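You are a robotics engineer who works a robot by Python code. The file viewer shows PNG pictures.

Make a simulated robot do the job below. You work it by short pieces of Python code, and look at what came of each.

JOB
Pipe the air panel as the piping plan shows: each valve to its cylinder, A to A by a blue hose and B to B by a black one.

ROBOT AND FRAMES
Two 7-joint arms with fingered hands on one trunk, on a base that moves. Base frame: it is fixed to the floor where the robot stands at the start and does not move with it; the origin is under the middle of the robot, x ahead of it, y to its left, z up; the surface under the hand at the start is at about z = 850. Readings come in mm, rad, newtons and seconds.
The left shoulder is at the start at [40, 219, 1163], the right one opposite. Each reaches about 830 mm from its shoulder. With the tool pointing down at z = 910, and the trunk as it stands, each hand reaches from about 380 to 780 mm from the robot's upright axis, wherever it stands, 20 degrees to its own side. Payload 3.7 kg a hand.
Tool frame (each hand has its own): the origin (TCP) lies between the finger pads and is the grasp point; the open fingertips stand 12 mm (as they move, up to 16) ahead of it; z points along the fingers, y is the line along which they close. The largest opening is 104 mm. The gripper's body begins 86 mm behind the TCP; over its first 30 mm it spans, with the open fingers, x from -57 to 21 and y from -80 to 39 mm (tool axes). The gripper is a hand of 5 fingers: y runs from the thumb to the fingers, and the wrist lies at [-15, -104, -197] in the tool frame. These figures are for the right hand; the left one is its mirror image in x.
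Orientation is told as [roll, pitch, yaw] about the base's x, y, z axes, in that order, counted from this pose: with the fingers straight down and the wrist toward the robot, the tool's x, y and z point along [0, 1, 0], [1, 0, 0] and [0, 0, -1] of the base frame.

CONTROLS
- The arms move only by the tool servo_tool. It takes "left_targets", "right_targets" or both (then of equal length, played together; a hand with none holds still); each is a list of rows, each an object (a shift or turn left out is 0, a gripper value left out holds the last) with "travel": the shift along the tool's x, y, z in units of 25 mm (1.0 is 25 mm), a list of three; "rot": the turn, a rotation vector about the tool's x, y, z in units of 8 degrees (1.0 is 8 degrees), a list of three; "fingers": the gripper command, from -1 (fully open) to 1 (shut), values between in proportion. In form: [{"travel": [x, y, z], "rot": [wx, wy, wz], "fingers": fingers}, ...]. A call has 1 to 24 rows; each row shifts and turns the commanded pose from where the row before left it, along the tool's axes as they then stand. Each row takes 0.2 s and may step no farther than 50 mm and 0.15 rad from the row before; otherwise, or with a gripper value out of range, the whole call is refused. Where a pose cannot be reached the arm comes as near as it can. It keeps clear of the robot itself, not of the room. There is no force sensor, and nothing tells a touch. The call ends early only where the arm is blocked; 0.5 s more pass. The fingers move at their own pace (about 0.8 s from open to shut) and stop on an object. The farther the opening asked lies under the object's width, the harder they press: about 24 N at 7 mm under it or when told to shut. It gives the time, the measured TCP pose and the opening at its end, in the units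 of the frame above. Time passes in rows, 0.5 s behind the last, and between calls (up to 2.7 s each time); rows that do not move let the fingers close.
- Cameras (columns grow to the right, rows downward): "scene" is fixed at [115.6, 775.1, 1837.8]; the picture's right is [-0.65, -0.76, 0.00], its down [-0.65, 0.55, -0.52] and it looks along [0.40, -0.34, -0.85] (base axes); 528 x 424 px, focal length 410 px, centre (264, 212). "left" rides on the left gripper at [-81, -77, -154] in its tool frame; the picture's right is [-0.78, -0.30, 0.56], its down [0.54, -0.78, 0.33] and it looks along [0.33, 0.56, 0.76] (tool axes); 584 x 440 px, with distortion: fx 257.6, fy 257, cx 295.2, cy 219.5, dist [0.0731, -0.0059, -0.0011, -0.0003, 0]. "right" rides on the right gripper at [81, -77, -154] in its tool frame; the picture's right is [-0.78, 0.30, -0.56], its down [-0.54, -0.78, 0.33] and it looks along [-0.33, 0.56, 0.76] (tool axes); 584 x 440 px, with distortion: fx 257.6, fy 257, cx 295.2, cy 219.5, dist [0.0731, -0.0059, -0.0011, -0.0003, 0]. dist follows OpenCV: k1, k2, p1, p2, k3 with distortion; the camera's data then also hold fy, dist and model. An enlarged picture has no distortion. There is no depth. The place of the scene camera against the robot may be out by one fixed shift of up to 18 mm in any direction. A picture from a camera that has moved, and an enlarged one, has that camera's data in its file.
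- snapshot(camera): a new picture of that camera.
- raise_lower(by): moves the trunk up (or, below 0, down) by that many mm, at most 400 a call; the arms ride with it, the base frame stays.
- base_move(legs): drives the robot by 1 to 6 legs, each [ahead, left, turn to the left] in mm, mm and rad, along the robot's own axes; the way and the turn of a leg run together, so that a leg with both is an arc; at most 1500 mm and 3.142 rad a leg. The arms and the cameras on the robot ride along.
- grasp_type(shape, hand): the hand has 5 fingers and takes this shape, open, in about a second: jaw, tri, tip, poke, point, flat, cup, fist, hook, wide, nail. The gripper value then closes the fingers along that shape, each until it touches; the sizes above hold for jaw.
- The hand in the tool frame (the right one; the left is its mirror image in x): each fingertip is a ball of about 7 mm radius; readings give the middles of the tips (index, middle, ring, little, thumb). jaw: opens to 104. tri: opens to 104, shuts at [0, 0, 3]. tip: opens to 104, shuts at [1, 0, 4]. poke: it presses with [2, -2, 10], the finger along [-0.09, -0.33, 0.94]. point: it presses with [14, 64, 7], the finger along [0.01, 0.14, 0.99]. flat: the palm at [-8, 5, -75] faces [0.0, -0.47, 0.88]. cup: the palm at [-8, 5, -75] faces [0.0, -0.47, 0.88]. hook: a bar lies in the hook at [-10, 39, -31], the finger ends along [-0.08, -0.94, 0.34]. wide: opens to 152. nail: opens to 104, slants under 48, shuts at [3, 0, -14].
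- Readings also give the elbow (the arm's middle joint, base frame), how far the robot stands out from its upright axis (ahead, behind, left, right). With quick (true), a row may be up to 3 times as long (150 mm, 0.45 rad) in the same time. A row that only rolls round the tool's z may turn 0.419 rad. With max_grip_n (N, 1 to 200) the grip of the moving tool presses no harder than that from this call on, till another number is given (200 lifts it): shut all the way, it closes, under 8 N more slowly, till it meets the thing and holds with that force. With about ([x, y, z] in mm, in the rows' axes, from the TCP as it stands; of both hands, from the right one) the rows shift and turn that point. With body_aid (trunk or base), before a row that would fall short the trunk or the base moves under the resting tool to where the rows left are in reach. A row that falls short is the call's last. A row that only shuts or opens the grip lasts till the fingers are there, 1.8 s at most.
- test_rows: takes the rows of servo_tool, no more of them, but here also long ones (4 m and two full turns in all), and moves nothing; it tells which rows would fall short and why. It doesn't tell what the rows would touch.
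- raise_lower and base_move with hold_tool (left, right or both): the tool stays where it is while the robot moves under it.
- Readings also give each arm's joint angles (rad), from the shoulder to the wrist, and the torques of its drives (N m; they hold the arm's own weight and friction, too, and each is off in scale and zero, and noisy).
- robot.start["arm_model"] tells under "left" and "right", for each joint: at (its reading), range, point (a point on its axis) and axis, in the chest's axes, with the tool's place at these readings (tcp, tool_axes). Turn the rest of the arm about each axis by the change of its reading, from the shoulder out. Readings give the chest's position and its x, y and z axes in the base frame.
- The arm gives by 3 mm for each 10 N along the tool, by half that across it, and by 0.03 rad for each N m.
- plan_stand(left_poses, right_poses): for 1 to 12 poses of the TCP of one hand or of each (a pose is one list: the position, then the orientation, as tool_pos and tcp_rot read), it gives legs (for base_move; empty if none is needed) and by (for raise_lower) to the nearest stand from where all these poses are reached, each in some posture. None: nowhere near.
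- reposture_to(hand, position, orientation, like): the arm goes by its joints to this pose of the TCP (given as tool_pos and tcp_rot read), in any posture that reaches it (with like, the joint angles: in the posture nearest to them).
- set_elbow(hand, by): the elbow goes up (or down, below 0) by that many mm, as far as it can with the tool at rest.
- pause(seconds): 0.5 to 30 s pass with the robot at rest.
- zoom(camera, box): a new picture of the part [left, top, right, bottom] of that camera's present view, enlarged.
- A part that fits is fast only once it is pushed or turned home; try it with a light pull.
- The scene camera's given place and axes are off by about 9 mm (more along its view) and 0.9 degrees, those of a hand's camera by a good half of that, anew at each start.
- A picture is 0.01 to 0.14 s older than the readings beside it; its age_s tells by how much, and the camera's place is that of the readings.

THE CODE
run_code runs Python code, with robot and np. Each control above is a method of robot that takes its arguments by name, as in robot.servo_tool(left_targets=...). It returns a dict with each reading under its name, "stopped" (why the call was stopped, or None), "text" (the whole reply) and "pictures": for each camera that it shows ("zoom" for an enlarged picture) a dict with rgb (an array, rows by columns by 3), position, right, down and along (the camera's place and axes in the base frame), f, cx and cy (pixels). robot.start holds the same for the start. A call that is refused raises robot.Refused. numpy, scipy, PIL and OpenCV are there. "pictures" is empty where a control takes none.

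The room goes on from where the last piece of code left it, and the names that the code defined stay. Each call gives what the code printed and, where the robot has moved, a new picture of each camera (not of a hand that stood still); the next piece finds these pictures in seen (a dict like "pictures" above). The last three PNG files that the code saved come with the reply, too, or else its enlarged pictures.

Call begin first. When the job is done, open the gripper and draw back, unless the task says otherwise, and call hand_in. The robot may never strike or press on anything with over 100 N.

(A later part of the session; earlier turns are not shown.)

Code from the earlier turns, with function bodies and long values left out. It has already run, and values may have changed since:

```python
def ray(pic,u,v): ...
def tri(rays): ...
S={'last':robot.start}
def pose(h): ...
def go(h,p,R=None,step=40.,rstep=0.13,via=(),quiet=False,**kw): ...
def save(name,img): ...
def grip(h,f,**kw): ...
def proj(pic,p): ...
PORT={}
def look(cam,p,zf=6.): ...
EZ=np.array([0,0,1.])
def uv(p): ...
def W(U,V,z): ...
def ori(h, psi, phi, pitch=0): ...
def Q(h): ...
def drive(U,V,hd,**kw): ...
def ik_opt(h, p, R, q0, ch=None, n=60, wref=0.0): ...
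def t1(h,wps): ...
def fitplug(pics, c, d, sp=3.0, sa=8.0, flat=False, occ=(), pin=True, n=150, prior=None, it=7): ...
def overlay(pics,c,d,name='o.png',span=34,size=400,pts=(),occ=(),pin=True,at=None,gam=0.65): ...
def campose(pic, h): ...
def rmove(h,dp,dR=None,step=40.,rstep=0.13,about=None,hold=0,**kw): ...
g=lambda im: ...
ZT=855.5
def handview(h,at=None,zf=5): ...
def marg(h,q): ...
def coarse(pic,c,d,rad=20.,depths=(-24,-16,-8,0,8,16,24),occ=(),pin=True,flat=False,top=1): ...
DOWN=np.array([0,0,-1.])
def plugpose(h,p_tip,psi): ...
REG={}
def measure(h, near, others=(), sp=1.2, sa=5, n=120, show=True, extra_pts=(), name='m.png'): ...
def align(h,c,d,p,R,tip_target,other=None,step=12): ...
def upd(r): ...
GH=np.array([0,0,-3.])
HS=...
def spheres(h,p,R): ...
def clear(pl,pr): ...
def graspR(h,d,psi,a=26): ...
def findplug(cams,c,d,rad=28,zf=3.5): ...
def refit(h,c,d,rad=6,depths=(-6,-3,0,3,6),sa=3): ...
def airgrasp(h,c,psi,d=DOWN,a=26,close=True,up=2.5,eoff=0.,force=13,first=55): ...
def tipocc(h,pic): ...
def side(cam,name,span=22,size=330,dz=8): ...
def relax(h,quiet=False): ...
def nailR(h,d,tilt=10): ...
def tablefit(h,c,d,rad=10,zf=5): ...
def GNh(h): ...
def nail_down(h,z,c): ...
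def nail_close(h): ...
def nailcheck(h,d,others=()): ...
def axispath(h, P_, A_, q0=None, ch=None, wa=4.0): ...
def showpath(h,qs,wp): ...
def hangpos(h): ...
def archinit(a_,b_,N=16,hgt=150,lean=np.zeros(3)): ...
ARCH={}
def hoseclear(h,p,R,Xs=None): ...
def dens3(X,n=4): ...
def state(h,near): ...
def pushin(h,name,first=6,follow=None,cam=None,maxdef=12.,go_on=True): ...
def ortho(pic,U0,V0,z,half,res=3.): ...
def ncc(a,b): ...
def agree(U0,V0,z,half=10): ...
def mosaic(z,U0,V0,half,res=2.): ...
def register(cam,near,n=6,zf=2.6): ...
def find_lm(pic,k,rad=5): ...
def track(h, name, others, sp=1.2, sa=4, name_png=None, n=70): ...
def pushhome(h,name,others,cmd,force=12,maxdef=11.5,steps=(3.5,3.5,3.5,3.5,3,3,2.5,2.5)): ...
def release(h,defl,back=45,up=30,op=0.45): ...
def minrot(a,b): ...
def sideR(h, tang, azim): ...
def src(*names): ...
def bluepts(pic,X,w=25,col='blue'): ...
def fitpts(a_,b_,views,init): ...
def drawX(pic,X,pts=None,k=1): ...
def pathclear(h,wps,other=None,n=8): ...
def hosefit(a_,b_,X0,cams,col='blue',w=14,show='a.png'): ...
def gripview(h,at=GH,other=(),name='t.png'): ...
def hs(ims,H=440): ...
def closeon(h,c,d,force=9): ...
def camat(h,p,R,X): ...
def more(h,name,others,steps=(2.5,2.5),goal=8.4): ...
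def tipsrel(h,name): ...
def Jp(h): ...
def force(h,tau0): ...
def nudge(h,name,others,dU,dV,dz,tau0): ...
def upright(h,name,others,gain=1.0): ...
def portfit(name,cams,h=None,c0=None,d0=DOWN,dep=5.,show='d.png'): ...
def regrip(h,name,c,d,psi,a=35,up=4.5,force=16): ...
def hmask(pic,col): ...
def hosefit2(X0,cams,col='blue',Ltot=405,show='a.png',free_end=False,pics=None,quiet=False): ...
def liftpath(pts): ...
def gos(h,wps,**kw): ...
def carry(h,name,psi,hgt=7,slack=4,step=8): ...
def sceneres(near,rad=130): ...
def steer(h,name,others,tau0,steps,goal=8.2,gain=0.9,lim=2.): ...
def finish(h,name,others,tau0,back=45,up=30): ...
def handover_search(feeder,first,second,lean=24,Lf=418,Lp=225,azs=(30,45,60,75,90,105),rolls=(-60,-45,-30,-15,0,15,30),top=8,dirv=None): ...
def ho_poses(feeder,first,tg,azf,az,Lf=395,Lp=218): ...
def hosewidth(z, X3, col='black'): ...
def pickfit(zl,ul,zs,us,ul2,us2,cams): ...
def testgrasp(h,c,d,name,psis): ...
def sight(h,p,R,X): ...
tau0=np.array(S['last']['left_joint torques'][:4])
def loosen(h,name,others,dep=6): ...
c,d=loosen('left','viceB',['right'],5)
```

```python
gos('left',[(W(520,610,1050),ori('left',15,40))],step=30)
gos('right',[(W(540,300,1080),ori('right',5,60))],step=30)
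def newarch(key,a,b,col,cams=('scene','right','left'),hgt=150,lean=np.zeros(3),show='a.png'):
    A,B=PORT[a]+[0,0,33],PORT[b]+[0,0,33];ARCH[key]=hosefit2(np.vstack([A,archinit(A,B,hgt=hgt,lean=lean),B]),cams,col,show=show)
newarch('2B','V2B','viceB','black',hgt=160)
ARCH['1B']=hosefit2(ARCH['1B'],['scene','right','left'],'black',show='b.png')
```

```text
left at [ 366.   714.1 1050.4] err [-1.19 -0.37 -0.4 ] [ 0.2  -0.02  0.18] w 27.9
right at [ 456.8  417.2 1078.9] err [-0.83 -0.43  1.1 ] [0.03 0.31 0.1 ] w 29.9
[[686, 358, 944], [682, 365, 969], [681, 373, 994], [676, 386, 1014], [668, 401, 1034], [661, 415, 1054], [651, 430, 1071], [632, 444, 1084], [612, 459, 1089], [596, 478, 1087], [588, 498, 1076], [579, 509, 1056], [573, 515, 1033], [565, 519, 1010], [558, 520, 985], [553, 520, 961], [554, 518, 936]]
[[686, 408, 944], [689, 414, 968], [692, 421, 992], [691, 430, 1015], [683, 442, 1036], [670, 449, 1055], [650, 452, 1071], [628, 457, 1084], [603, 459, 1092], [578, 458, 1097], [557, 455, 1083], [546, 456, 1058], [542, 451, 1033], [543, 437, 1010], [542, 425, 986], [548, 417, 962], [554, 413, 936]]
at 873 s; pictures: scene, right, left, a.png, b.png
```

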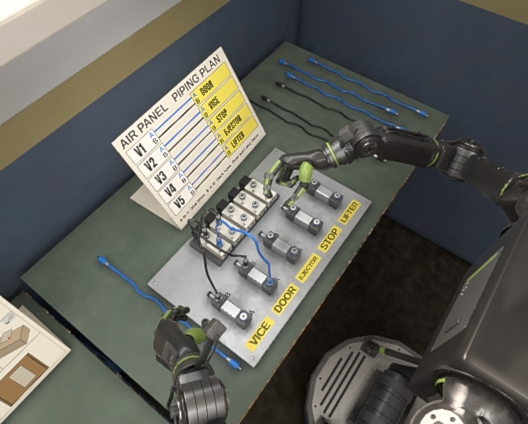

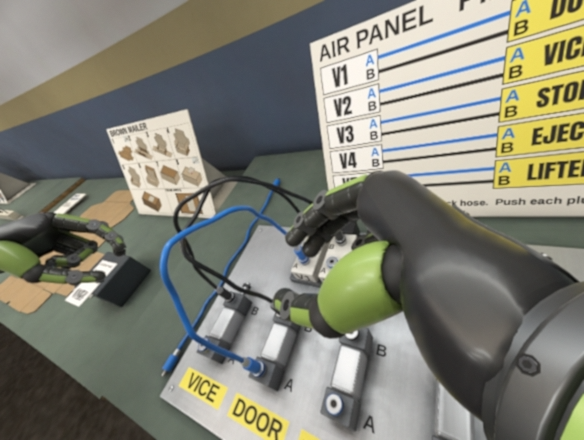

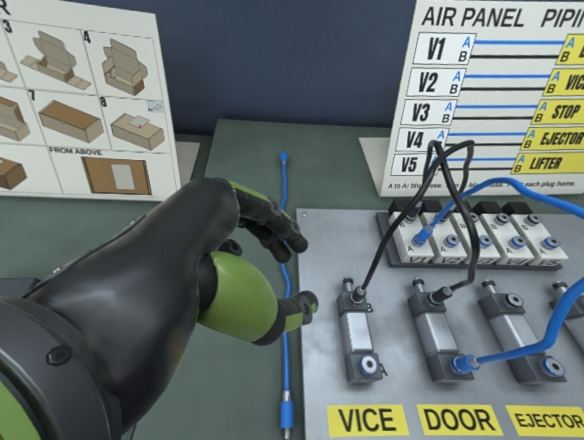

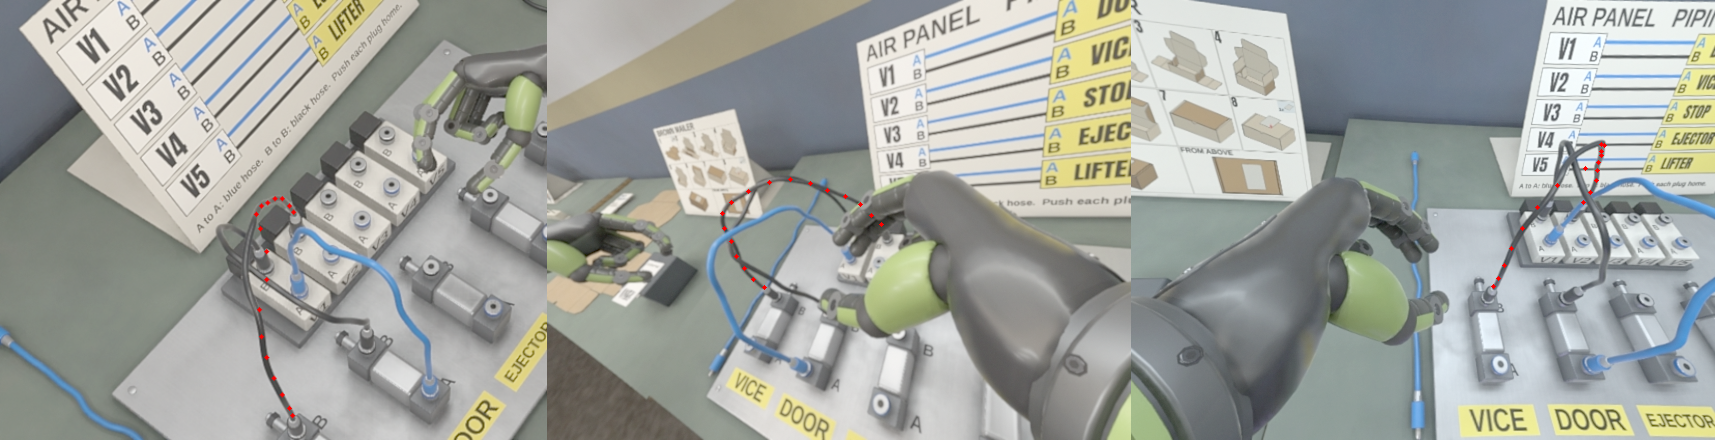

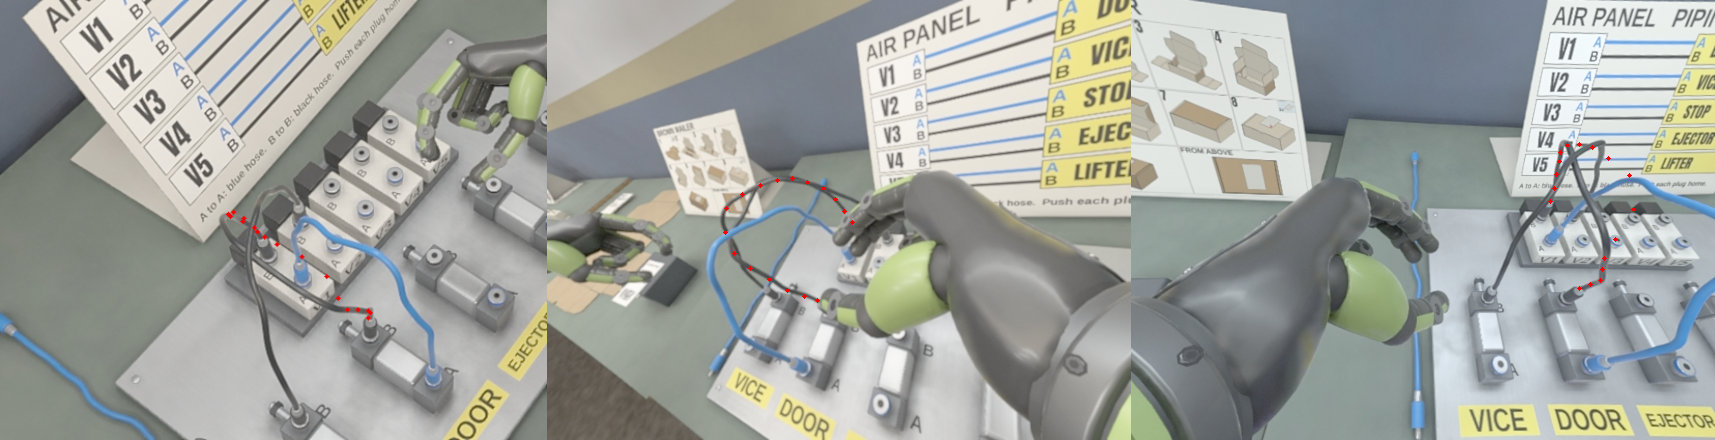

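```python
z=look('left',W(437,600,855),4);c,s=coarse(z,W(437,608,ZT),W(-1,0,0),12,(0,),flat=True);c,d,s=fitplug([z],c,W(-1,0,0),sp=1.2,sa=4,flat=True,it=5,n=100);print(uv(c),uv(d),s)
overlay([z],c,d,size=500,span=45,pts=[W(u,585,859) for u in (400,420,440,460)])
print(HS.round().tolist())
for dV in (0,25,45):
    Rn=nailR('left',d);pn=c+W(0,dV,0)-Rn@GNh('left');print(dV,hoseclear('left',pn,Rn),hoseclear('left',pn+[0,0,50],Rn),ik_opt('left',pn,Rn,np.array([1.7,.6,-2.1,1.75,1.45,-1.7,2.66])))
```

```text
[439.03 604.85 855.5 ] [-1. -0.  0.] [0.54]
[[0.0, 0.0, 0.0, 16.0], [0.0, 22.0, -25.0, 16.0], [-25.0, 20.0, -45.0, 30.0], [0.0, 30.0, -70.0, 24.0], [-25.0, 10.0, -85.0, 38.0], [0.0, -35.0, -30.0, 16.0], [0.0, -52.0, -65.0, 26.0], [-15.0, -30.0, -110.0, 42.0], [-15.0, -65.0, -145.0, 42.0], [-15.0, -104.0, -197.0, 58.0], [87.0, -84.0, -165.0, 30.0], [45.0, -80.0, -160.0, 14.0]]
0 [160 157 148 135 121 126  91  83  69  22 -23  35] [137 142 140 130 121 109  84  88  77  29  -7  49] (array([ 1.47,  0.59, -2.08,  1.73,  1.29, -1.69,  2.75]), True)
25 [173 173 164 154 137 136 100  96  76  45  -5  43] [153 160 156 150 137 121  94 100  86  51   6  56] (array([ 1.48,  0.65, -2.1 ,  1.74,  1.27, -1.67,  2.71]), True)
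45 [186 188 178 170 152 147 111 108  85  57  14  55] [166 175 171 166 151 133 105 112  94  69  23  67] (array([ 1.49,  0.7 , -2.11,  1.75,  1.24, -1.65,  2.67]), True)
at 873 s; pictures: o.png
```

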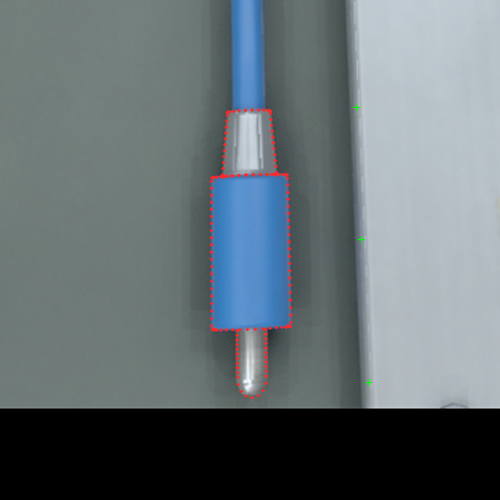

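```python
upd(robot.grasp_type(shape='poke',hand='left'));print(S['last']['left_fingertips'])
ft=np.array(S['last']['left_fingertips'][0]);Rp=ori('left',0,15)
zc=z;cplug=c.copy()
wps=[(W(445,610,960)-Rp@ft,Rp),(c+W(6,-12.5,0)*[1,1,0]+[0,0,35]-Rp@ft,Rp)]
print(pathclear('left',wps));gos('left',wps,step=25);print(Q('left'))
z=look('left',c,5);c2,s=coarse(z,c,d,6,(0,),flat=True);c2,d2,s=fitplug([z],c2,d,sp=1.2,sa=3,flat=True,it=5,n=100);pc,Rc=campose(z,'left')
print(uv(c2),s,uv(pc+Rc@ft));overlay([z],c2,d2,size=500,span=45,pts=[pc+Rc@ft,(pc+Rc@ft)*[1,1,0]+[0,0,859]])
```

```text
[[-1.7, 0.9, 2.0], [8.8, -4.0, -42.1], [25.3, -6.5, -52.1], [38.7, -8.9, -55.9], [-14.2, 1.4, -36.2]]
[(279, 88), (265, 95)]
left at [293.6 682.8 891.9] err [ 0.98 -1.69  0.09] [ 0.02 -0.29  0.14] w 0.0
[ 0.61  1.3  -1.08  2.19  0.65 -0.8   1.2 ]
[440.37 606.43 855.5 ] [0.32] [445.7  592.79 889.4 ]
at 877 s; pictures: scene, left, o.png
```

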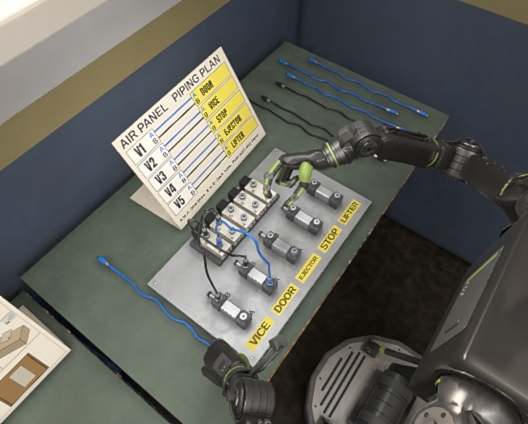

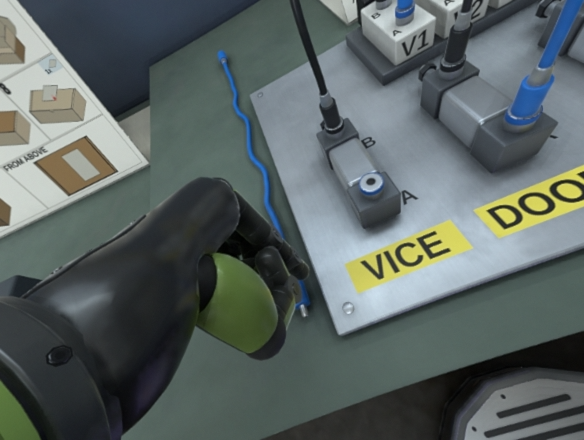

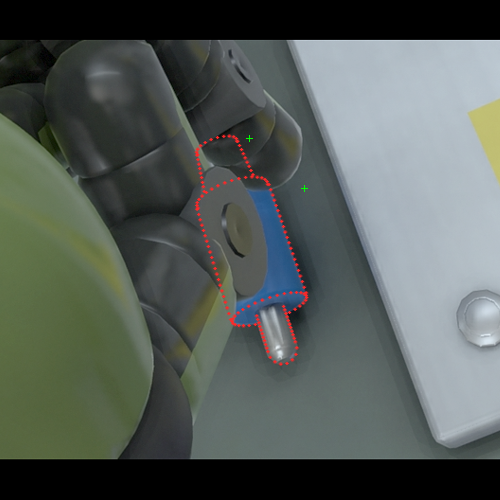

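```python
base_=pc+Rc@ft;tipw=lambda V,z_:pose('left')[0]+(W(443,V,z_)-base_)
pts=[tipw(595,868),tipw(597.5,863),tipw(602,860),tipw(645,860)]
wps=[(q,Rp) for q in pts];gos('left',wps[:1],step=8);gos('left',wps[1:3],step=2);print(S['last']['left_fingertips'][0])
gos('left',wps[3:],step=6)
rmove('left',W(0,-8,0),step=8);rmove('left',[0,0,70],step=20)
z=look('scene',W(440,640,855),5);save('a.png',g(z['rgb']))
```

```text
left at [291.7 683.3 871.6] err [-1.24  1.03 -1.1 ] [-0.05  0.28  0.25] w 0.0
left at [287.  693.7 863. ] err [ 1.84 -2.56 -0.5 ] [-0.18 -0.16 -0.32] w 0.0
[-1.8, 0.0, 3.0]
left at [279.2 730.7 860.7] err [-0.31  2.27  1.8 ] [ 0.23  0.06 -0.26] w 0.0
at 885 s; pictures: scene, left, a.png
```

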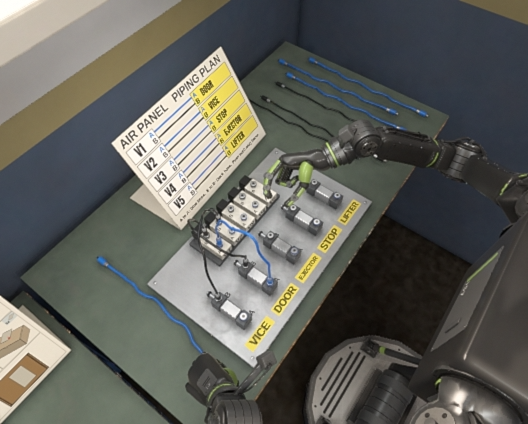

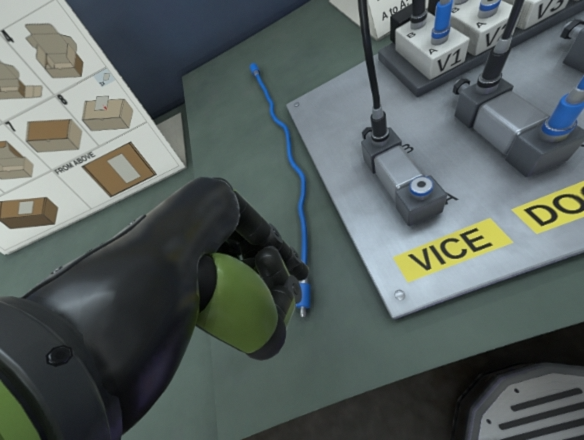

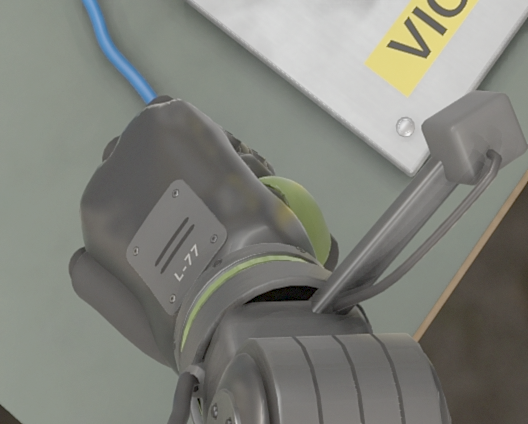

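```python
rmove('left',[0,0,40],step=20)
upd(robot.grasp_type(shape='nail',hand='left'));grip('left',0.55)
drive(35,385,0)
z=look('left',W(443,655,855),4);d=W(-0.96,0.27,0);c,s=coarse(z,W(443,655,ZT),d,16,(0,),flat=True);c,d,s=fitplug([z],c,d,sp=1.5,sa=6,flat=True,it=6,n=100);print(uv(c),uv(d),s)
overlay([z],c,d,size=450,span=45)
Rn=nailR('left',d);pa=c+[0,0,60]-Rn@GNh('left');wps=[(W(460,690,1000),ori('left',45,5)),(pa,Rn),(pa-[0,0,60],Rn)]
print(t1('left',wps),pathclear('left',wps))
```

```text
base [ 32.23 382.  ] -0.1 None
[443.65 653.78 855.5 ] [-0.94  0.34  0.  ] [0.48]
every row is in reach [(228, 152), (159, 29), (159, 11)]
at 890 s; pictures: scene, right, left, o.png
```

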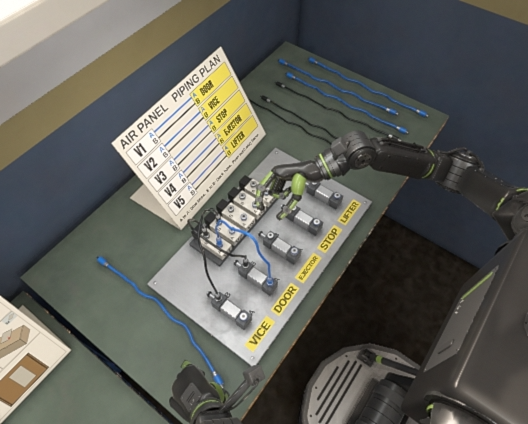

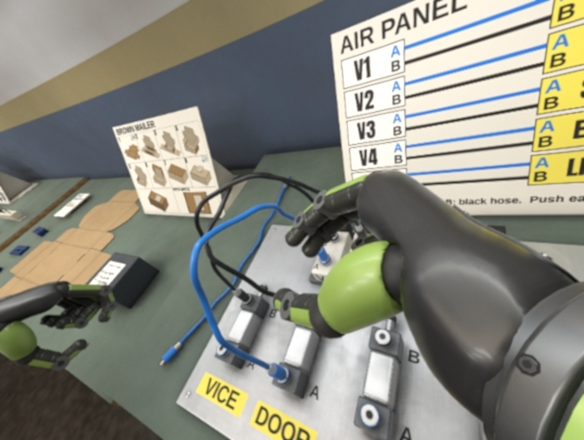

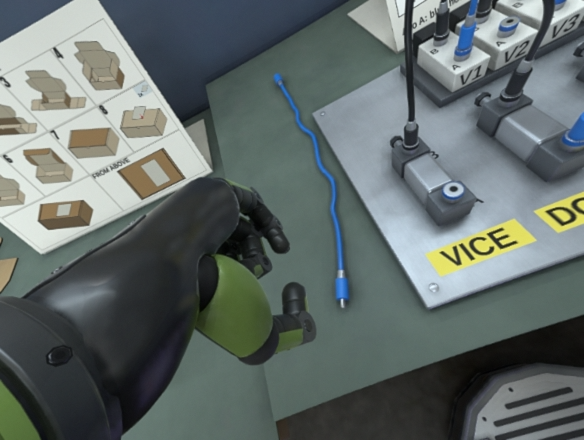

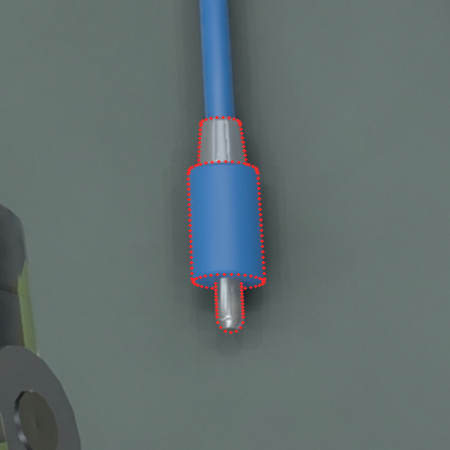

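```python
def nailpick(h,c,d,via=()):
    Rn=nailR(h,d);gos(h,list(via)+[(c+[0,0,60]-Rn@GNh(h),Rn)],step=35);relax(h)
    z,c,d,s=tablefit(h,c,d,8);print(uv(c),uv(d),s)
    if s[0]<0.3:overlay([z],c,d);raise RuntimeError('unsure')
    Rn=nailR(h,d);w=(c+[0,0,30]-Rn@GNh(h),Rn);tx=t1(h,[w,(w[0]-[0,0,32],Rn)])
    if 'every row' not in tx:raise RuntimeError(tx)
    go(h,*w,step=15);z,c,d,s=tablefit(h,c,d,5);print(uv(c),uv(d),s);S['d']=d
    if s[0]<0.3:overlay([z],c,d);raise RuntimeError('unsure')
    z,gz=nail_down(h,z,c)
    if gz>859.5:raise RuntimeError('not down')
    nail_close(h)
nailpick('left',c,d,wps[:1])
```

```text
left at [276.2 737.2 901.9] err [-0.98  2.08 -0.41] [-0.17  0.05  0.14] w 24.9
left relax [ 1.21  0.78 -1.58  1.96  0.9  -2.02  2.31] -> [ 1.67  0.68 -2.17  1.96  1.19 -1.68  2.52] aim [ 1.66  0.68 -2.15  1.96  1.18 -1.68  2.51] dz 97
[444.27 653.92 855.5 ] [-0.94  0.35  0.  ] [0.47]
left at [277.  739.  871.4] err [-1.2   0.57  0.09] [ 0.13  0.13 -0.04] w 24.9
[445.68 654.23 855.5 ] [-0.94  0.35  0.  ] [0.48]
above [-0.52  0.06 -8.71] 864.4 [0.48]
down at 856.2
w 11.2
w 8.9 [-2.7, 10.5, -13.0] [-2.2, -13.6, -14.5]
at 901 s; pictures: scene, left, t.png
```

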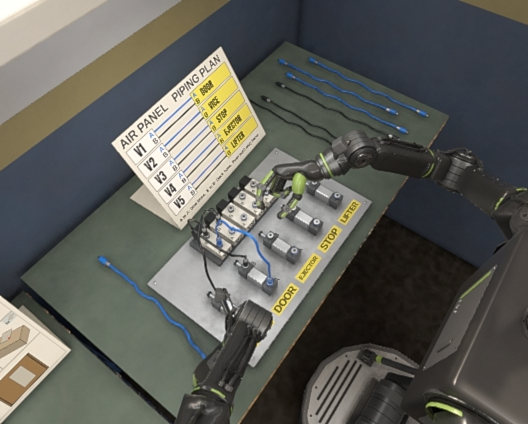

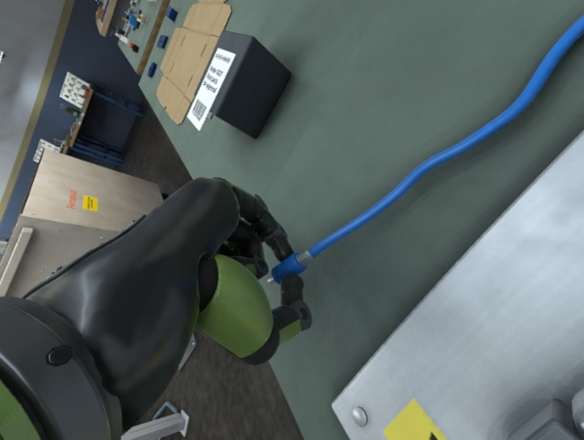

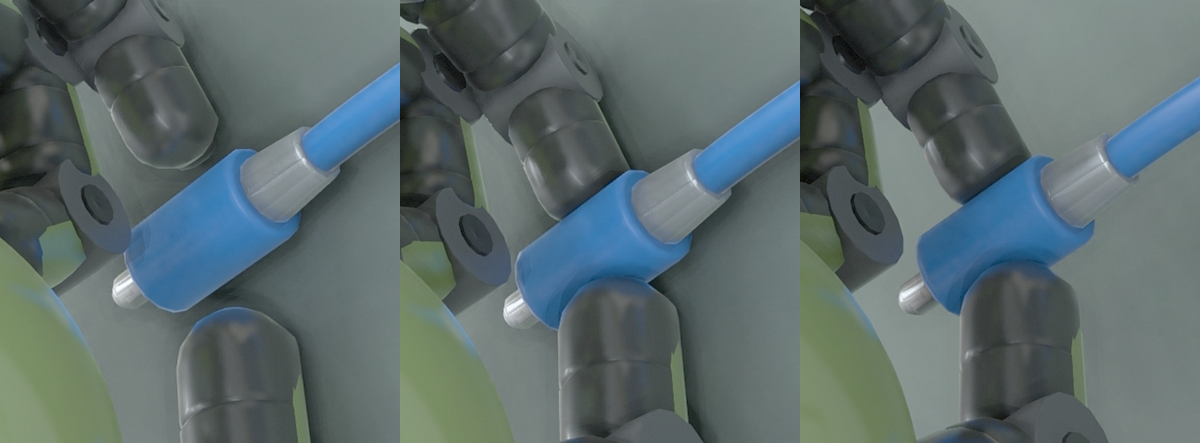

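```python
wps=liftpath([(470,700,980,68,-12),(550,700,1130,58,-25),(640,680,1200,30,-45),(700,660,1290,-5,-62),(715,650,1410,-25,-68)])
print(t1('left',wps),pathclear('left',wps))
ims=[]
for w in wps[1:]:
    gos('left',([wps[0]] if w is wps[1] else [])+[w],step=22,rstep=0.08);ims.append(g(handview('left',GNh('left'),5)['rgb'])[:,92:492])
    if S['last']['left_grip_width']<3.5:break
print(Q('left'));save('t.png',hs(ims,330))
```

```text
every row is in reach [(168, 17), (202, 66), (208, 138), (201, 140), (217, 163)]
left at [ 375.1  807.1 1130. ] err [-1.92  1.13  0.  ] [-0.08 -0.07  0.27] w 9.6
left at [ 462.7  810.5 1199.5] err [ 2.66 -0.91  0.5 ] [ 0.09 -0.23 -0.06] w 9.6
left at [ 527.7  805.5 1291.5] err [ 0.66 -1.49 -1.5 ] [-0.01  0.11 -0.05] w 9.6
left at [ 545.7  797.4 1409.8] err [-0.43  0.35  0.2 ] [-0.21  0.16 -0.05] w 9.6
[ 2.31  0.34 -2.02  1.07  1.1  -1.2  -0.12]
at 913 s; pictures: scene, left, t.png
```

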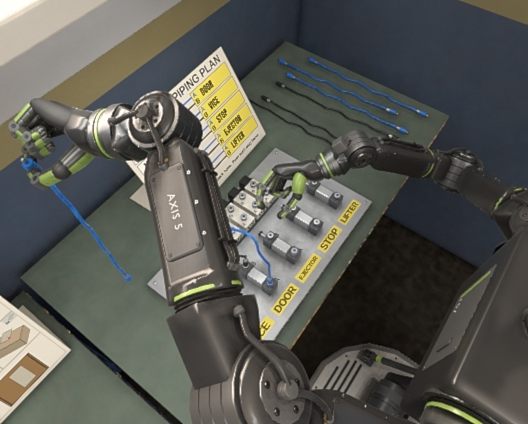

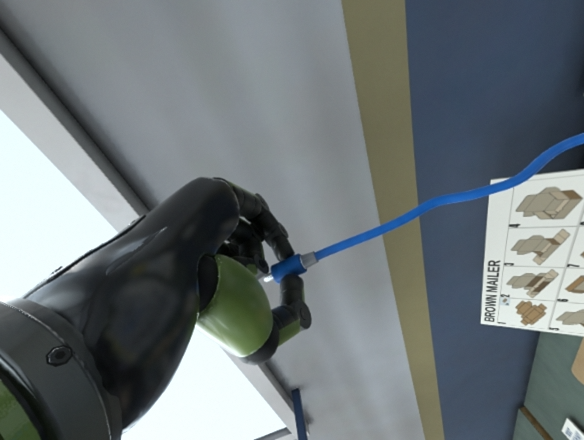

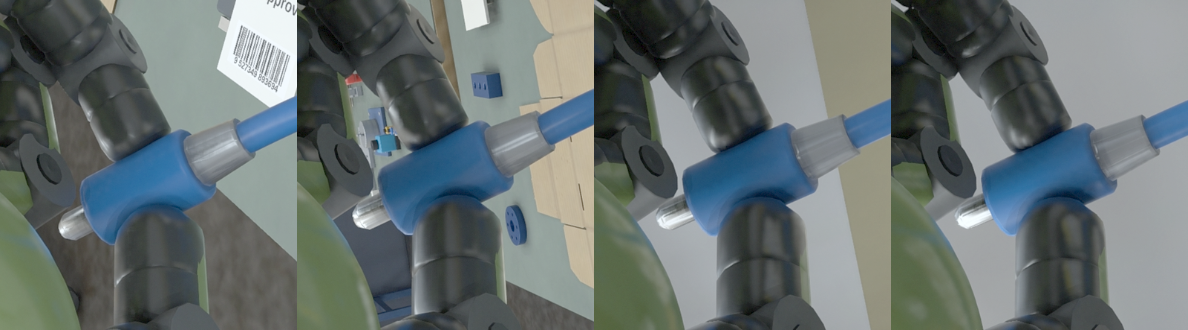

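```python
drive(35,320,0);upd(robot.pause(seconds=2))
def findhang(feeder,cams,col,rad=45):
    c0=hangpos(feeder);rays=[]
    for cam in cams:
        z=look(cam,c0,5 if cam=='scene' else 3);cc,s=coarse(z,c0,DOWN,rad,(0,));rays.append(ray(z,*proj(z,cc)))
    c,e=tri(rays);pics=[look(cam,c,6) for cam in cams];c,d,s=fitplug(pics,c,DOWN,sp=2.5,sa=10);print(uv(c),uv(d),s,np.round(e,1),'offset',uv(c-pose(feeder)[0]).round());overlay(pics,c,d,name='f.png',span=45);return c,d
c,d=findhang('left',['right','scene'],'blue',30)
wps=liftpath([(748,480,1420,-45,-68),(750,400,1420,-48,-68),(735,345,1420,-50,-68),(690,335,1420,-48,-68),(660,345,1420,-45,-68)])
print(t1('left',wps),pathclear('left',wps),uv(pose('right')[0]))
```

```text
base [ 37.51 319.49] -0.2 None
[700.65 571.41 970.17] [ 0.    0.01 -1.  ] [0.31, 0.43] [0.4 0.4] offset [ -16.  -18. -439.]
every row is in reach [(248, 260), (196, 269), (160, 280), (139, 295), (137, 303)] [ 540.03  271.87 1079.5 ]
at 920 s; pictures: scene, right, left, f.png
```

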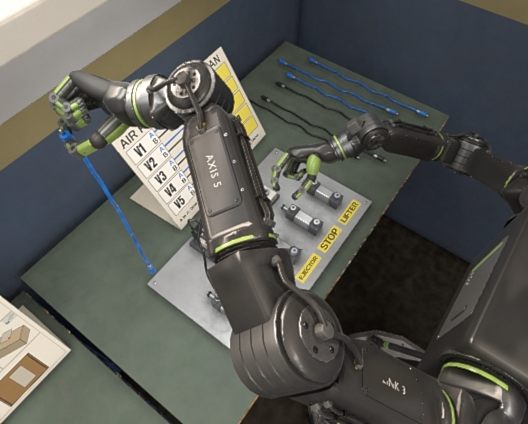

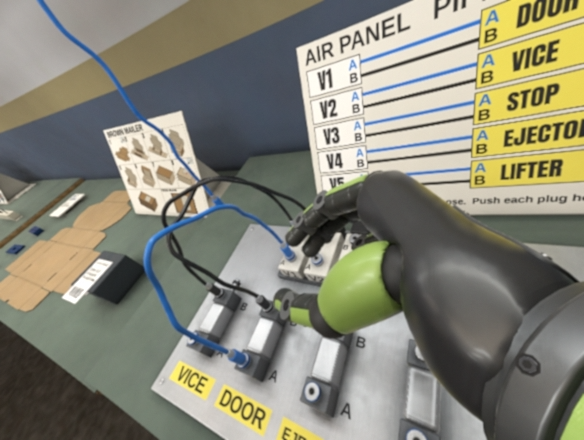

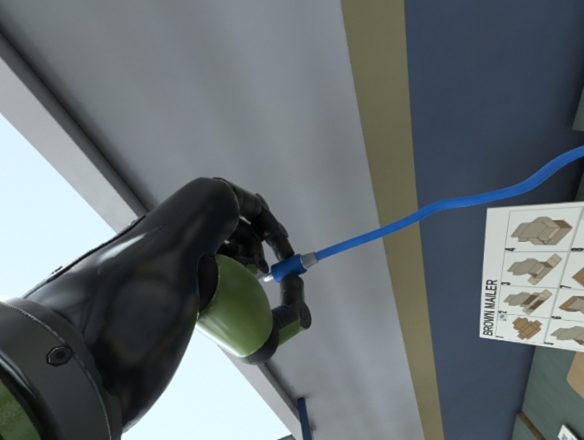

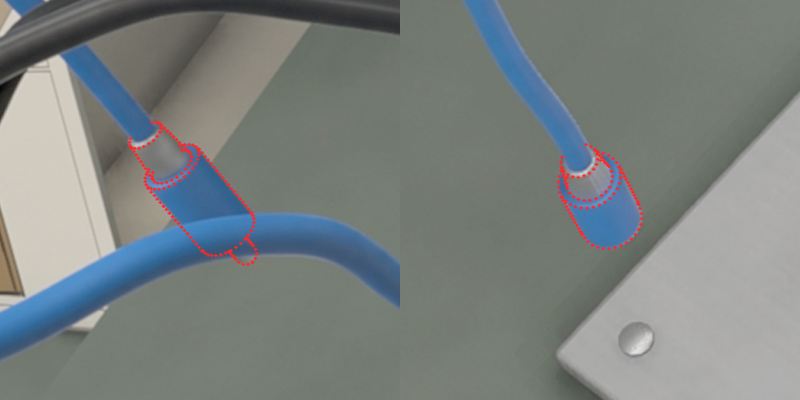

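```python
wps[-1]=liftpath([(660,352,1412,-45,-68)])[0]
gos('left',wps,step=9,rstep=0.04);upd(robot.pause(seconds=3))
Rg=graspR('right',DOWN,0,46);w=(W(635,270,1010),Rg);print(pathclear('right',[w]))
gos('right',[w],step=25);relax('right');upd(robot.pause(seconds=1))
c,d=findhang('left',['right','scene'],'blue',22)
```

```text
left at [ 559.8  493.1 1413.2] err [ 0.89  2.01 -1.2 ] [-0.29 -0.02  0.  ] w 9.6
[(134, 94)]
right at [ 554.1  409.8 1008.6] err [ 1.23 -0.25  1.4 ] [-0.11 -0.08 -0.15] w 29.9
right relax [ 0.87  0.54 -0.77  1.57  1.03 -0.91  0.95] -> [ 1.05  0.65 -1.07  1.57  1.12 -0.74  1.08] aim [ 1.06  0.65 -1.1   1.57  1.13 -0.72  1.09] dz 50
[638.22 339.01 975.56] [ 0.01  0.   -1.  ] [0.45, 0.44] [0.3 0.3] offset [ -22.  -11. -437.]
at 935 s; pictures: scene, right, left, f.png
```

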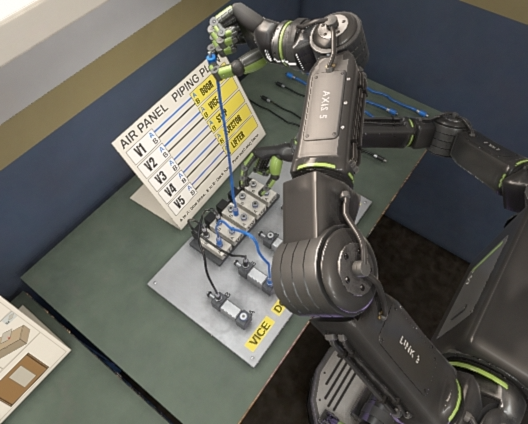

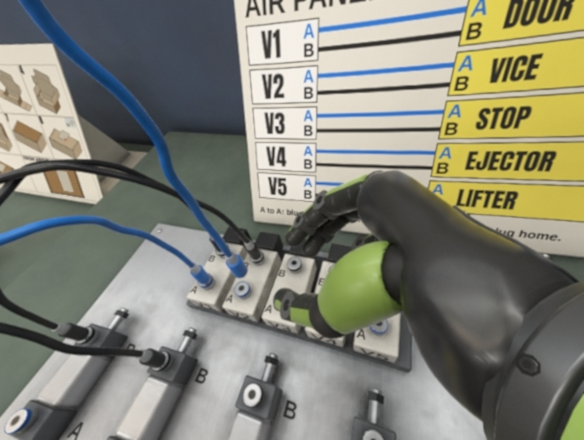

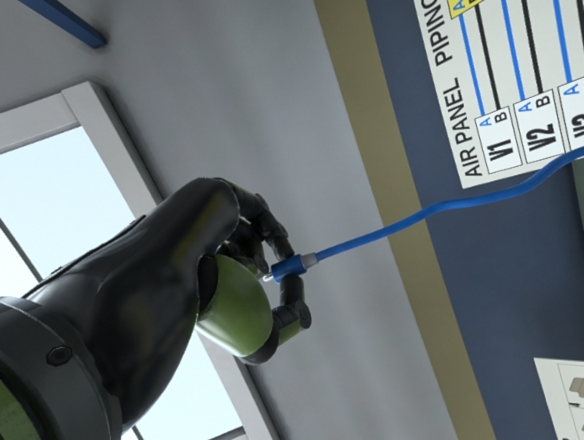

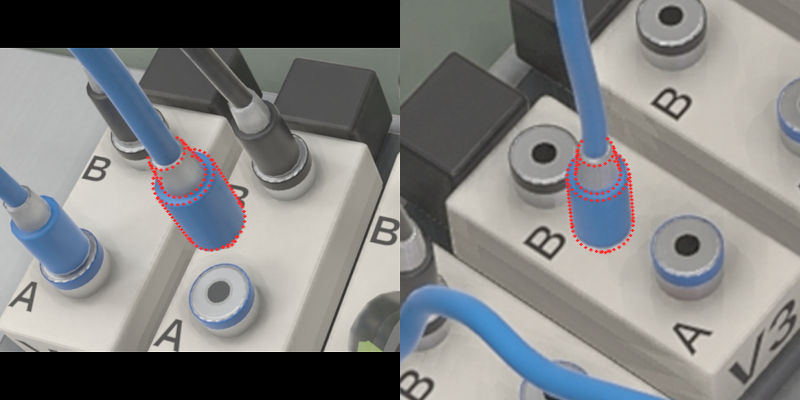

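```python
res=airgrasp('right',c,0,DOWN,a=46,eoff=-0.3,up=1.5,force=9,first=45)
if res is not None:
    near=PORT['V2A'];pg,Rg=plugpose('right',near+[0,0,3],0);print(hoseclear('right',pg,Rg))
    carry('right','V2A',0,slack=7)
    c,d,p,R=measure('right',near,['scene'])
```

```text
right at [554.5 431.5 977.7] err [-0.96 -0.5   0.5 ] [ 0.09 -0.16  0.14] w 36.3
[641.24 340.26 971.6 ] [-0.   -0.01 -1.  ] [0.49]
[639.69 337.97 973.64] [-0.01 -0.01 -1.  ] [0.49]
off e,y,d [0.3 0.7 1. ] [0.5]
[[9.4, 6.3, 3.5], [-9.6, 11.0, 4.2], [-25.4, -4.6, -65.3], [-36.7, -6.3, -71.2], [-0.9, -11.9, 1.6]]
right in hand [-2.15  0.51  4.39] [-0.57 -0.04  0.82] a=35.1 [0.52] w 7.2
[ 26  10  23  30  47  59  75  76 114 130  59 105]
left [ 661.  374. 1370.] err [-0.4  1.   0.2] [0. 0. 0.] w 9.7 [ 2.25  0.19 -1.76  1.37  1.01 -1.3   0.04]
right [641. 357. 943.] err [-0.4 -0.8  0.7] [-0.2 -0.1 -0.1] w 7.0 [ 1.03  0.37 -1.18  1.44  0.71 -0.81  1.26]
 reg right [ 0.59  0.16 -1.13] ['v2A', 'v1A', 'v4A', 'pdoorB', 'pviceB'] res 1.0
right in hand [-1.97 -0.06  2.82] [-0.53 -0.03  0.85] [0.49, 0.37] w 7.0 | tip-port [-0.5   0.25  7.53] tilt [1.1 3.1]
at 945 s; pictures: scene, right, left, o.png, ih_right.png, m.png
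```

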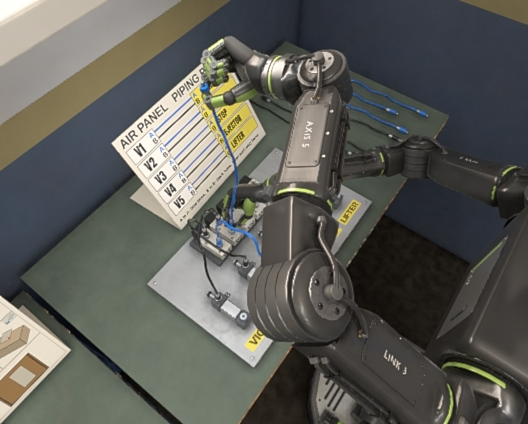

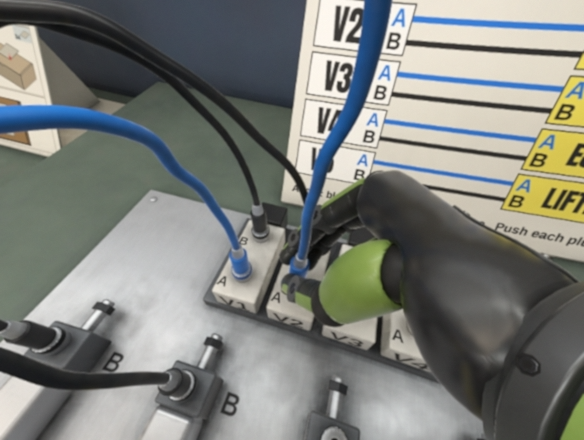

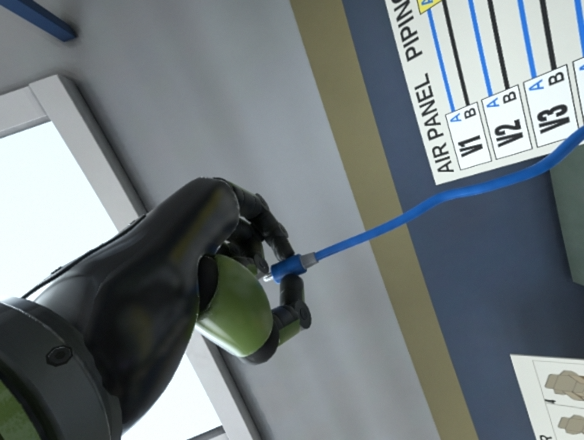

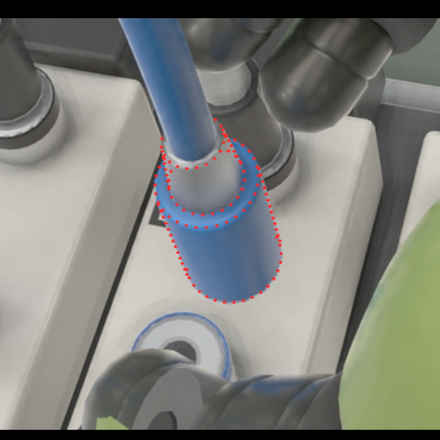

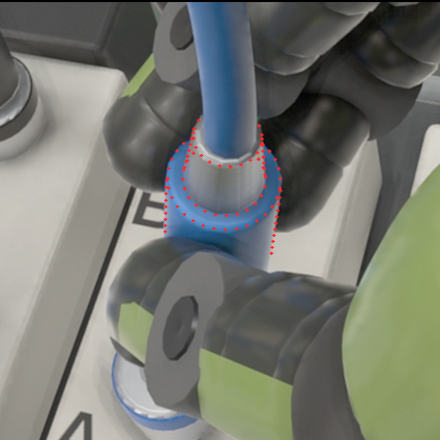

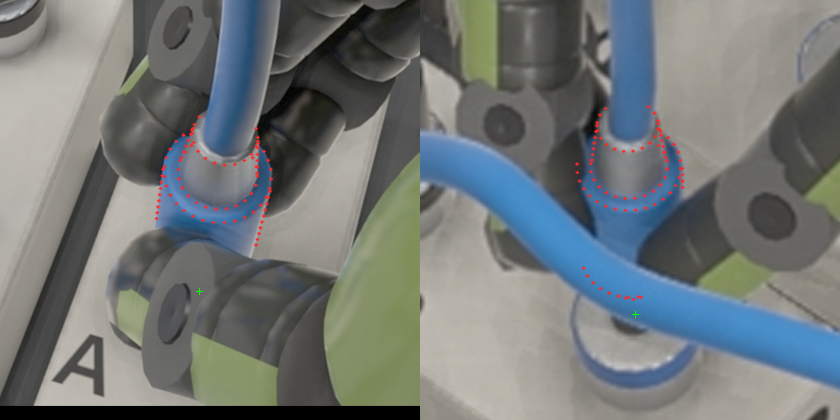

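```python
align('right',c,d,p,R,near+[0,0,3]);rmove('left',[0,0,-6],step=6)
c,d,p,R=measure('right',near,['scene'])
t,cmd=pushin('right','V2A',go_on=False);tau0=np.array(S['last']['right_joint torques'][:4]);S['defl']=t[2]-cmd
rmove('left',[0,0,-4],step=4)
if t[2]<-1.8:dep=steer('right','V2A',['scene'],tau0,(3,2.5,2),goal=4.6,gain=0.8,lim=1.5)
```

```text
reg right [-0.28  0.27 -0.04] ['v2A', 'v1A', 'v4A', 'pdoorB', 'pviceB'] res 0.7
right in hand [-1.86  0.11  2.65] [-0.52 -0.01  0.85] [0.49, 0.39] w 7.0 | tip-port [ 0.26 -0.84  3.33] tilt [0.6 0.8]
 centred [-0.16 -0.1   1.68] 4
cmd -4.3 [ 0.65  0.45 -2.14] [17.44, -0.59, 4.55, 0.75] 6.5
first step: not clearly in
[ 0. -0.] 3 defl 3.5 depth 2.7 tilt [ 1.4 -0.6] a 33 mid 12.7 [0.49, 0.37] 6.9 F [-1. -1. -2.]
[ 0. -0.] 2.5 defl 4.4 depth 4.5 tilt [-0.7 -2.1] a 35 mid 11.0 [0.48, 0.31] 6.7 F [ 1.  0. -4.]
[-0.2 -0.6] 2 defl 5.8 depth 4.3 tilt [-0.1  0.7] a 32 mid 10.4 [0.49, 0.35] 4.3 F [-5. -2. -5.]
at 953 s; pictures: scene, right, left, m.png
```

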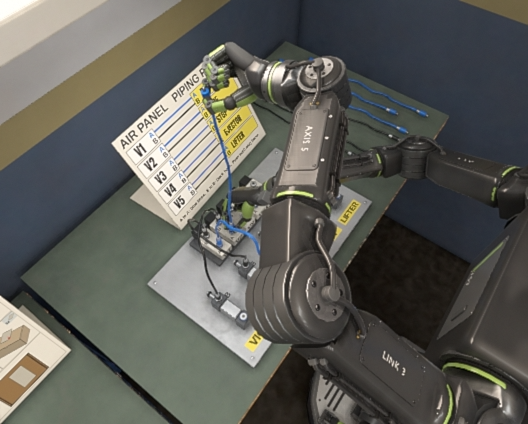

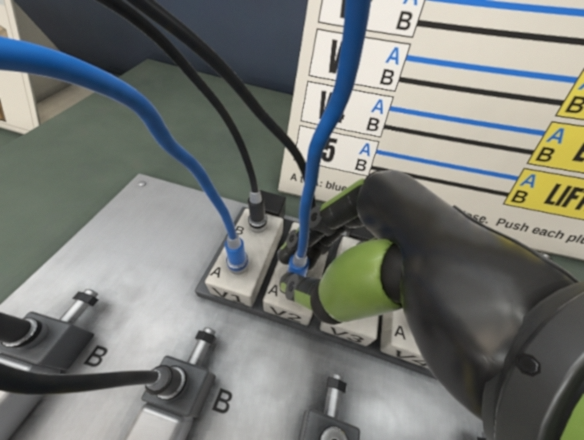

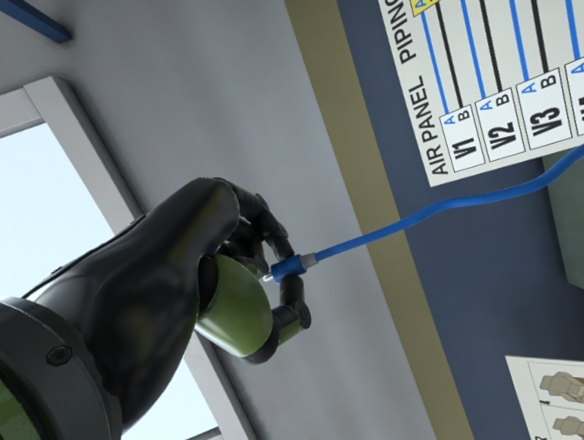

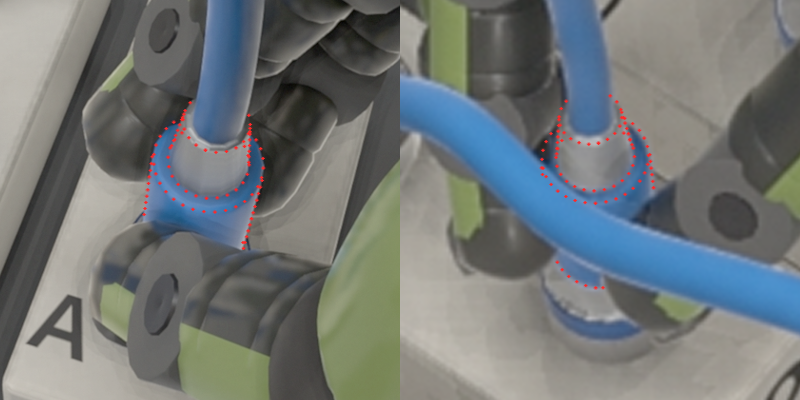

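```python
c,d=loosen('right','V2A',['scene'],4.5)
regrip('right','V2A',c,d,0,a=36,up=4.5,force=16)
dep=steer('right','V2A',['scene'],S['tau0'],(3.5,3.5,3,2.5,2.5,2,2),gain=0.6,lim=1.3,goal=7.8)
```

```text
V2A depth 4.6 tilt [0.9 1.7] [0.47, 0.36]
off [ 0.1  0.2 -0.6]
index [ 6.9  5.2 26.7] r 8.6
middle [ 9.7 -8.  15.1] r 12.6
ring [ -5.1 -61.9  62. ] r 62.1
little [ -5.4 -74.2  59.2] r 74.4
thumb [-11.2  -1.   21.8] r 11.2
[-0.   0.8] 3.5 defl 4.0 depth 4.6 tilt [-3.1  3.1] a 33 mid 15.2 [0.47, 0.37] 6.5 F [ 2.  3. -6.]
[-0.6  0.6] 3.5 defl 7.0 depth 4.5 tilt [-3.5  2.6] a 33 mid 14.6 [0.47, 0.37] 6.0 F [  3.   4. -11.]
[-0.7  0.6] 3 defl 9.6 depth 5.1 tilt [-2.2  1.2] a 35 mid 13.5 [0.47, 0.36] 6.0 F [ -2.   1. -11.]
[-0.  0.] 2.5 defl 6.8 depth 7.9 tilt [-2.4  1.3] a 35 mid 10.2 [0.45, 0.31] 6.0 F [ -1.   2. -12.]
at 962 s; pictures: scene, right, d.png, m.png
```

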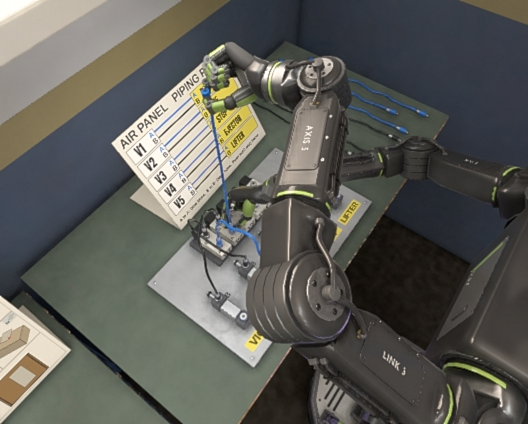

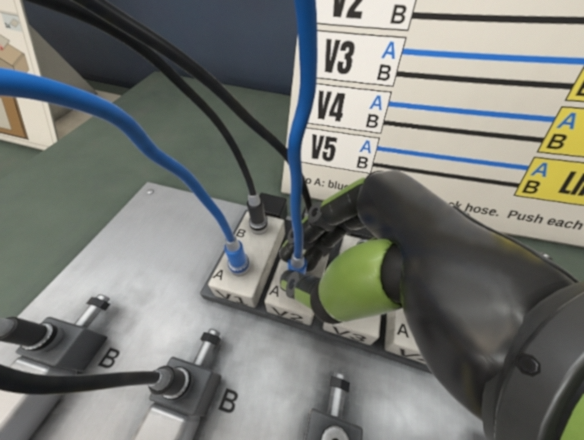

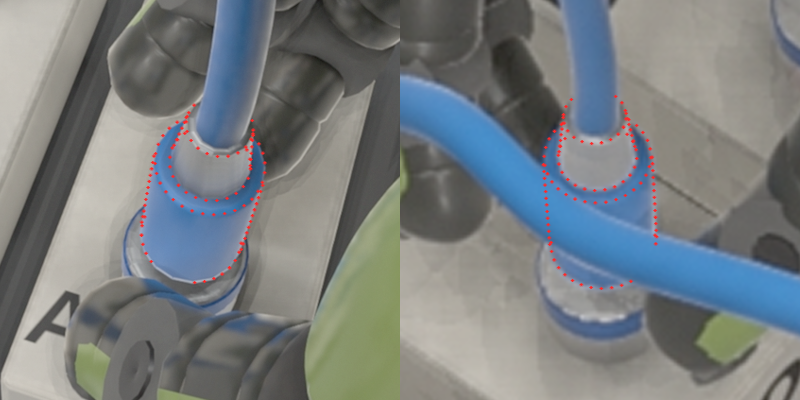

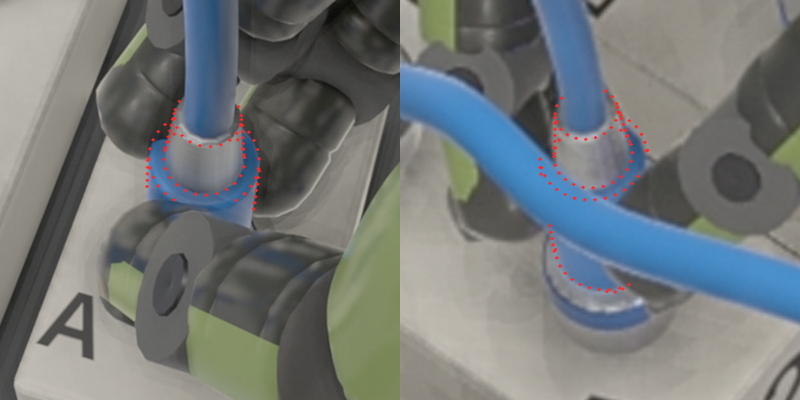

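```python
nudge('right','V2A',['scene'],0,0,2.5,S['tau0'])
finish('right','V2A',['scene'],S['tau0'])
def handover_search(feeder,first,second,lean=24,Lf=395,Lp=218,azs=(45,60,75,90,105),rolls=(0,15,30,45,60),top=8,dirv=None):
    helper='left' if feeder=='right' else 'right'
    dv=(PORT[second]-PORT[first])*[1,1,0] if dirv is None else dirv;dv=dv/np.linalg.norm(dv);tg=dv*np.sin(np.radians(lean))+EZ*np.cos(np.radians(lean))
    out=[];qf,qh=Q(feeder),Q(helper)
    for azf in rolls:
        fer,(pf,Rf),hp,Rh=ho_poses(feeder,first,tg,azf,0,Lf,Lp);q1,ok1=ik_opt(feeder,pf,Rf,qf)
        if not ok1 or marg(feeder,q1)<0.12:continue
        for az in azs:
            Rh=sideR(helper,tg,az);ph=hp-Rh@GH;P_={feeder:(pf,Rf),helper:(ph,Rh)}
            cl=clear(P_['left'],P_['right'])[0];hc=hoseclear(helper,ph,Rh).min();q2,ok2=ik_opt(helper,ph,Rh,qh)
            if ok2:out.append((min(cl,2*hc,60)+20*min(marg(feeder,q1),marg(helper,q2),0.5),azf,az,cl,hc,round(marg(feeder,q1),2),round(marg(helper,q2),2),pf,Rf,ph,Rh))
    out.sort(key=lambda t:-t[0])
    for o in out[:top]:print('azf',o[1],'az',o[2],'hands',o[3],'hoses',o[4],'margins',o[5],o[6],uv(o[7]).round(),uv(o[9]).round())
    return tg
tg=handover_search('left','V2A','viceA',lean=21,Lp=225)
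```

```text
(0, 0, 2.5) defl 8.5 depth 9.0 tilt [-2.7  1. ] a 35 c [-1.8  0.5  5.6] [0.46, 0.3] 6.1 F [  1.   2. -13.]
(0, 0, 2) defl 10.1 depth 9.1 tilt [-2.   0.8] a 36 c [-1.8  0.5  5.4] [0.46, 0.32] 6.4 F [  7.   7. -18.]
(0, 0, np.float64(-14.100000000000023)) defl -0.7 depth 9.4 tilt [0.5 2.5] a 33 c [-3.4  0.9  7. ] [0.47, 0.34] 5.6 F [ 1.  2. -0.]
V2A depth 9.1 tilt [1.1 3. ] [0.48, 0.32]
azf 60 az 105 hands 80 hoses 47 margins 0.29 0.83 [ 543.  476. 1333.] [ 584.  417. 1153.]
azf 45 az 90 hands 77 hoses 43 margins 0.26 0.75 [ 545.  474. 1335.] [ 584.  417. 1153.]
azf 45 az 105 hands 106 hoses 47 margins 0.26 0.83 [ 545.  474. 1335.] [ 584.  417. 1153.]
azf 0 az 75 hands 109 hoses 35 margins 0.2 0.65 [ 549.  464. 1338.] [ 585.  417. 1153.]
azf 0 az 90 hands 116 hoses 43 margins 0.2 0.75 [ 549.  464. 1338.] [ 584.  417. 1153.]
azf 0 az 105 hands 126 hoses 47 margins 0.2 0.83 [ 549.  464. 1338.] [ 584.  417. 1153.]
azf 30 az 75 hands 75 hoses 35 margins 0.16 0.65 [ 547.  471. 1336.] [ 585.  417. 1153.]
azf 30 az 90 hands 106 hoses 43 margins 0.16 0.75 [ 547.  471. 1336.] [ 584.  417. 1153.]
at 971 s; pictures: scene, right, m.png, d.png
```

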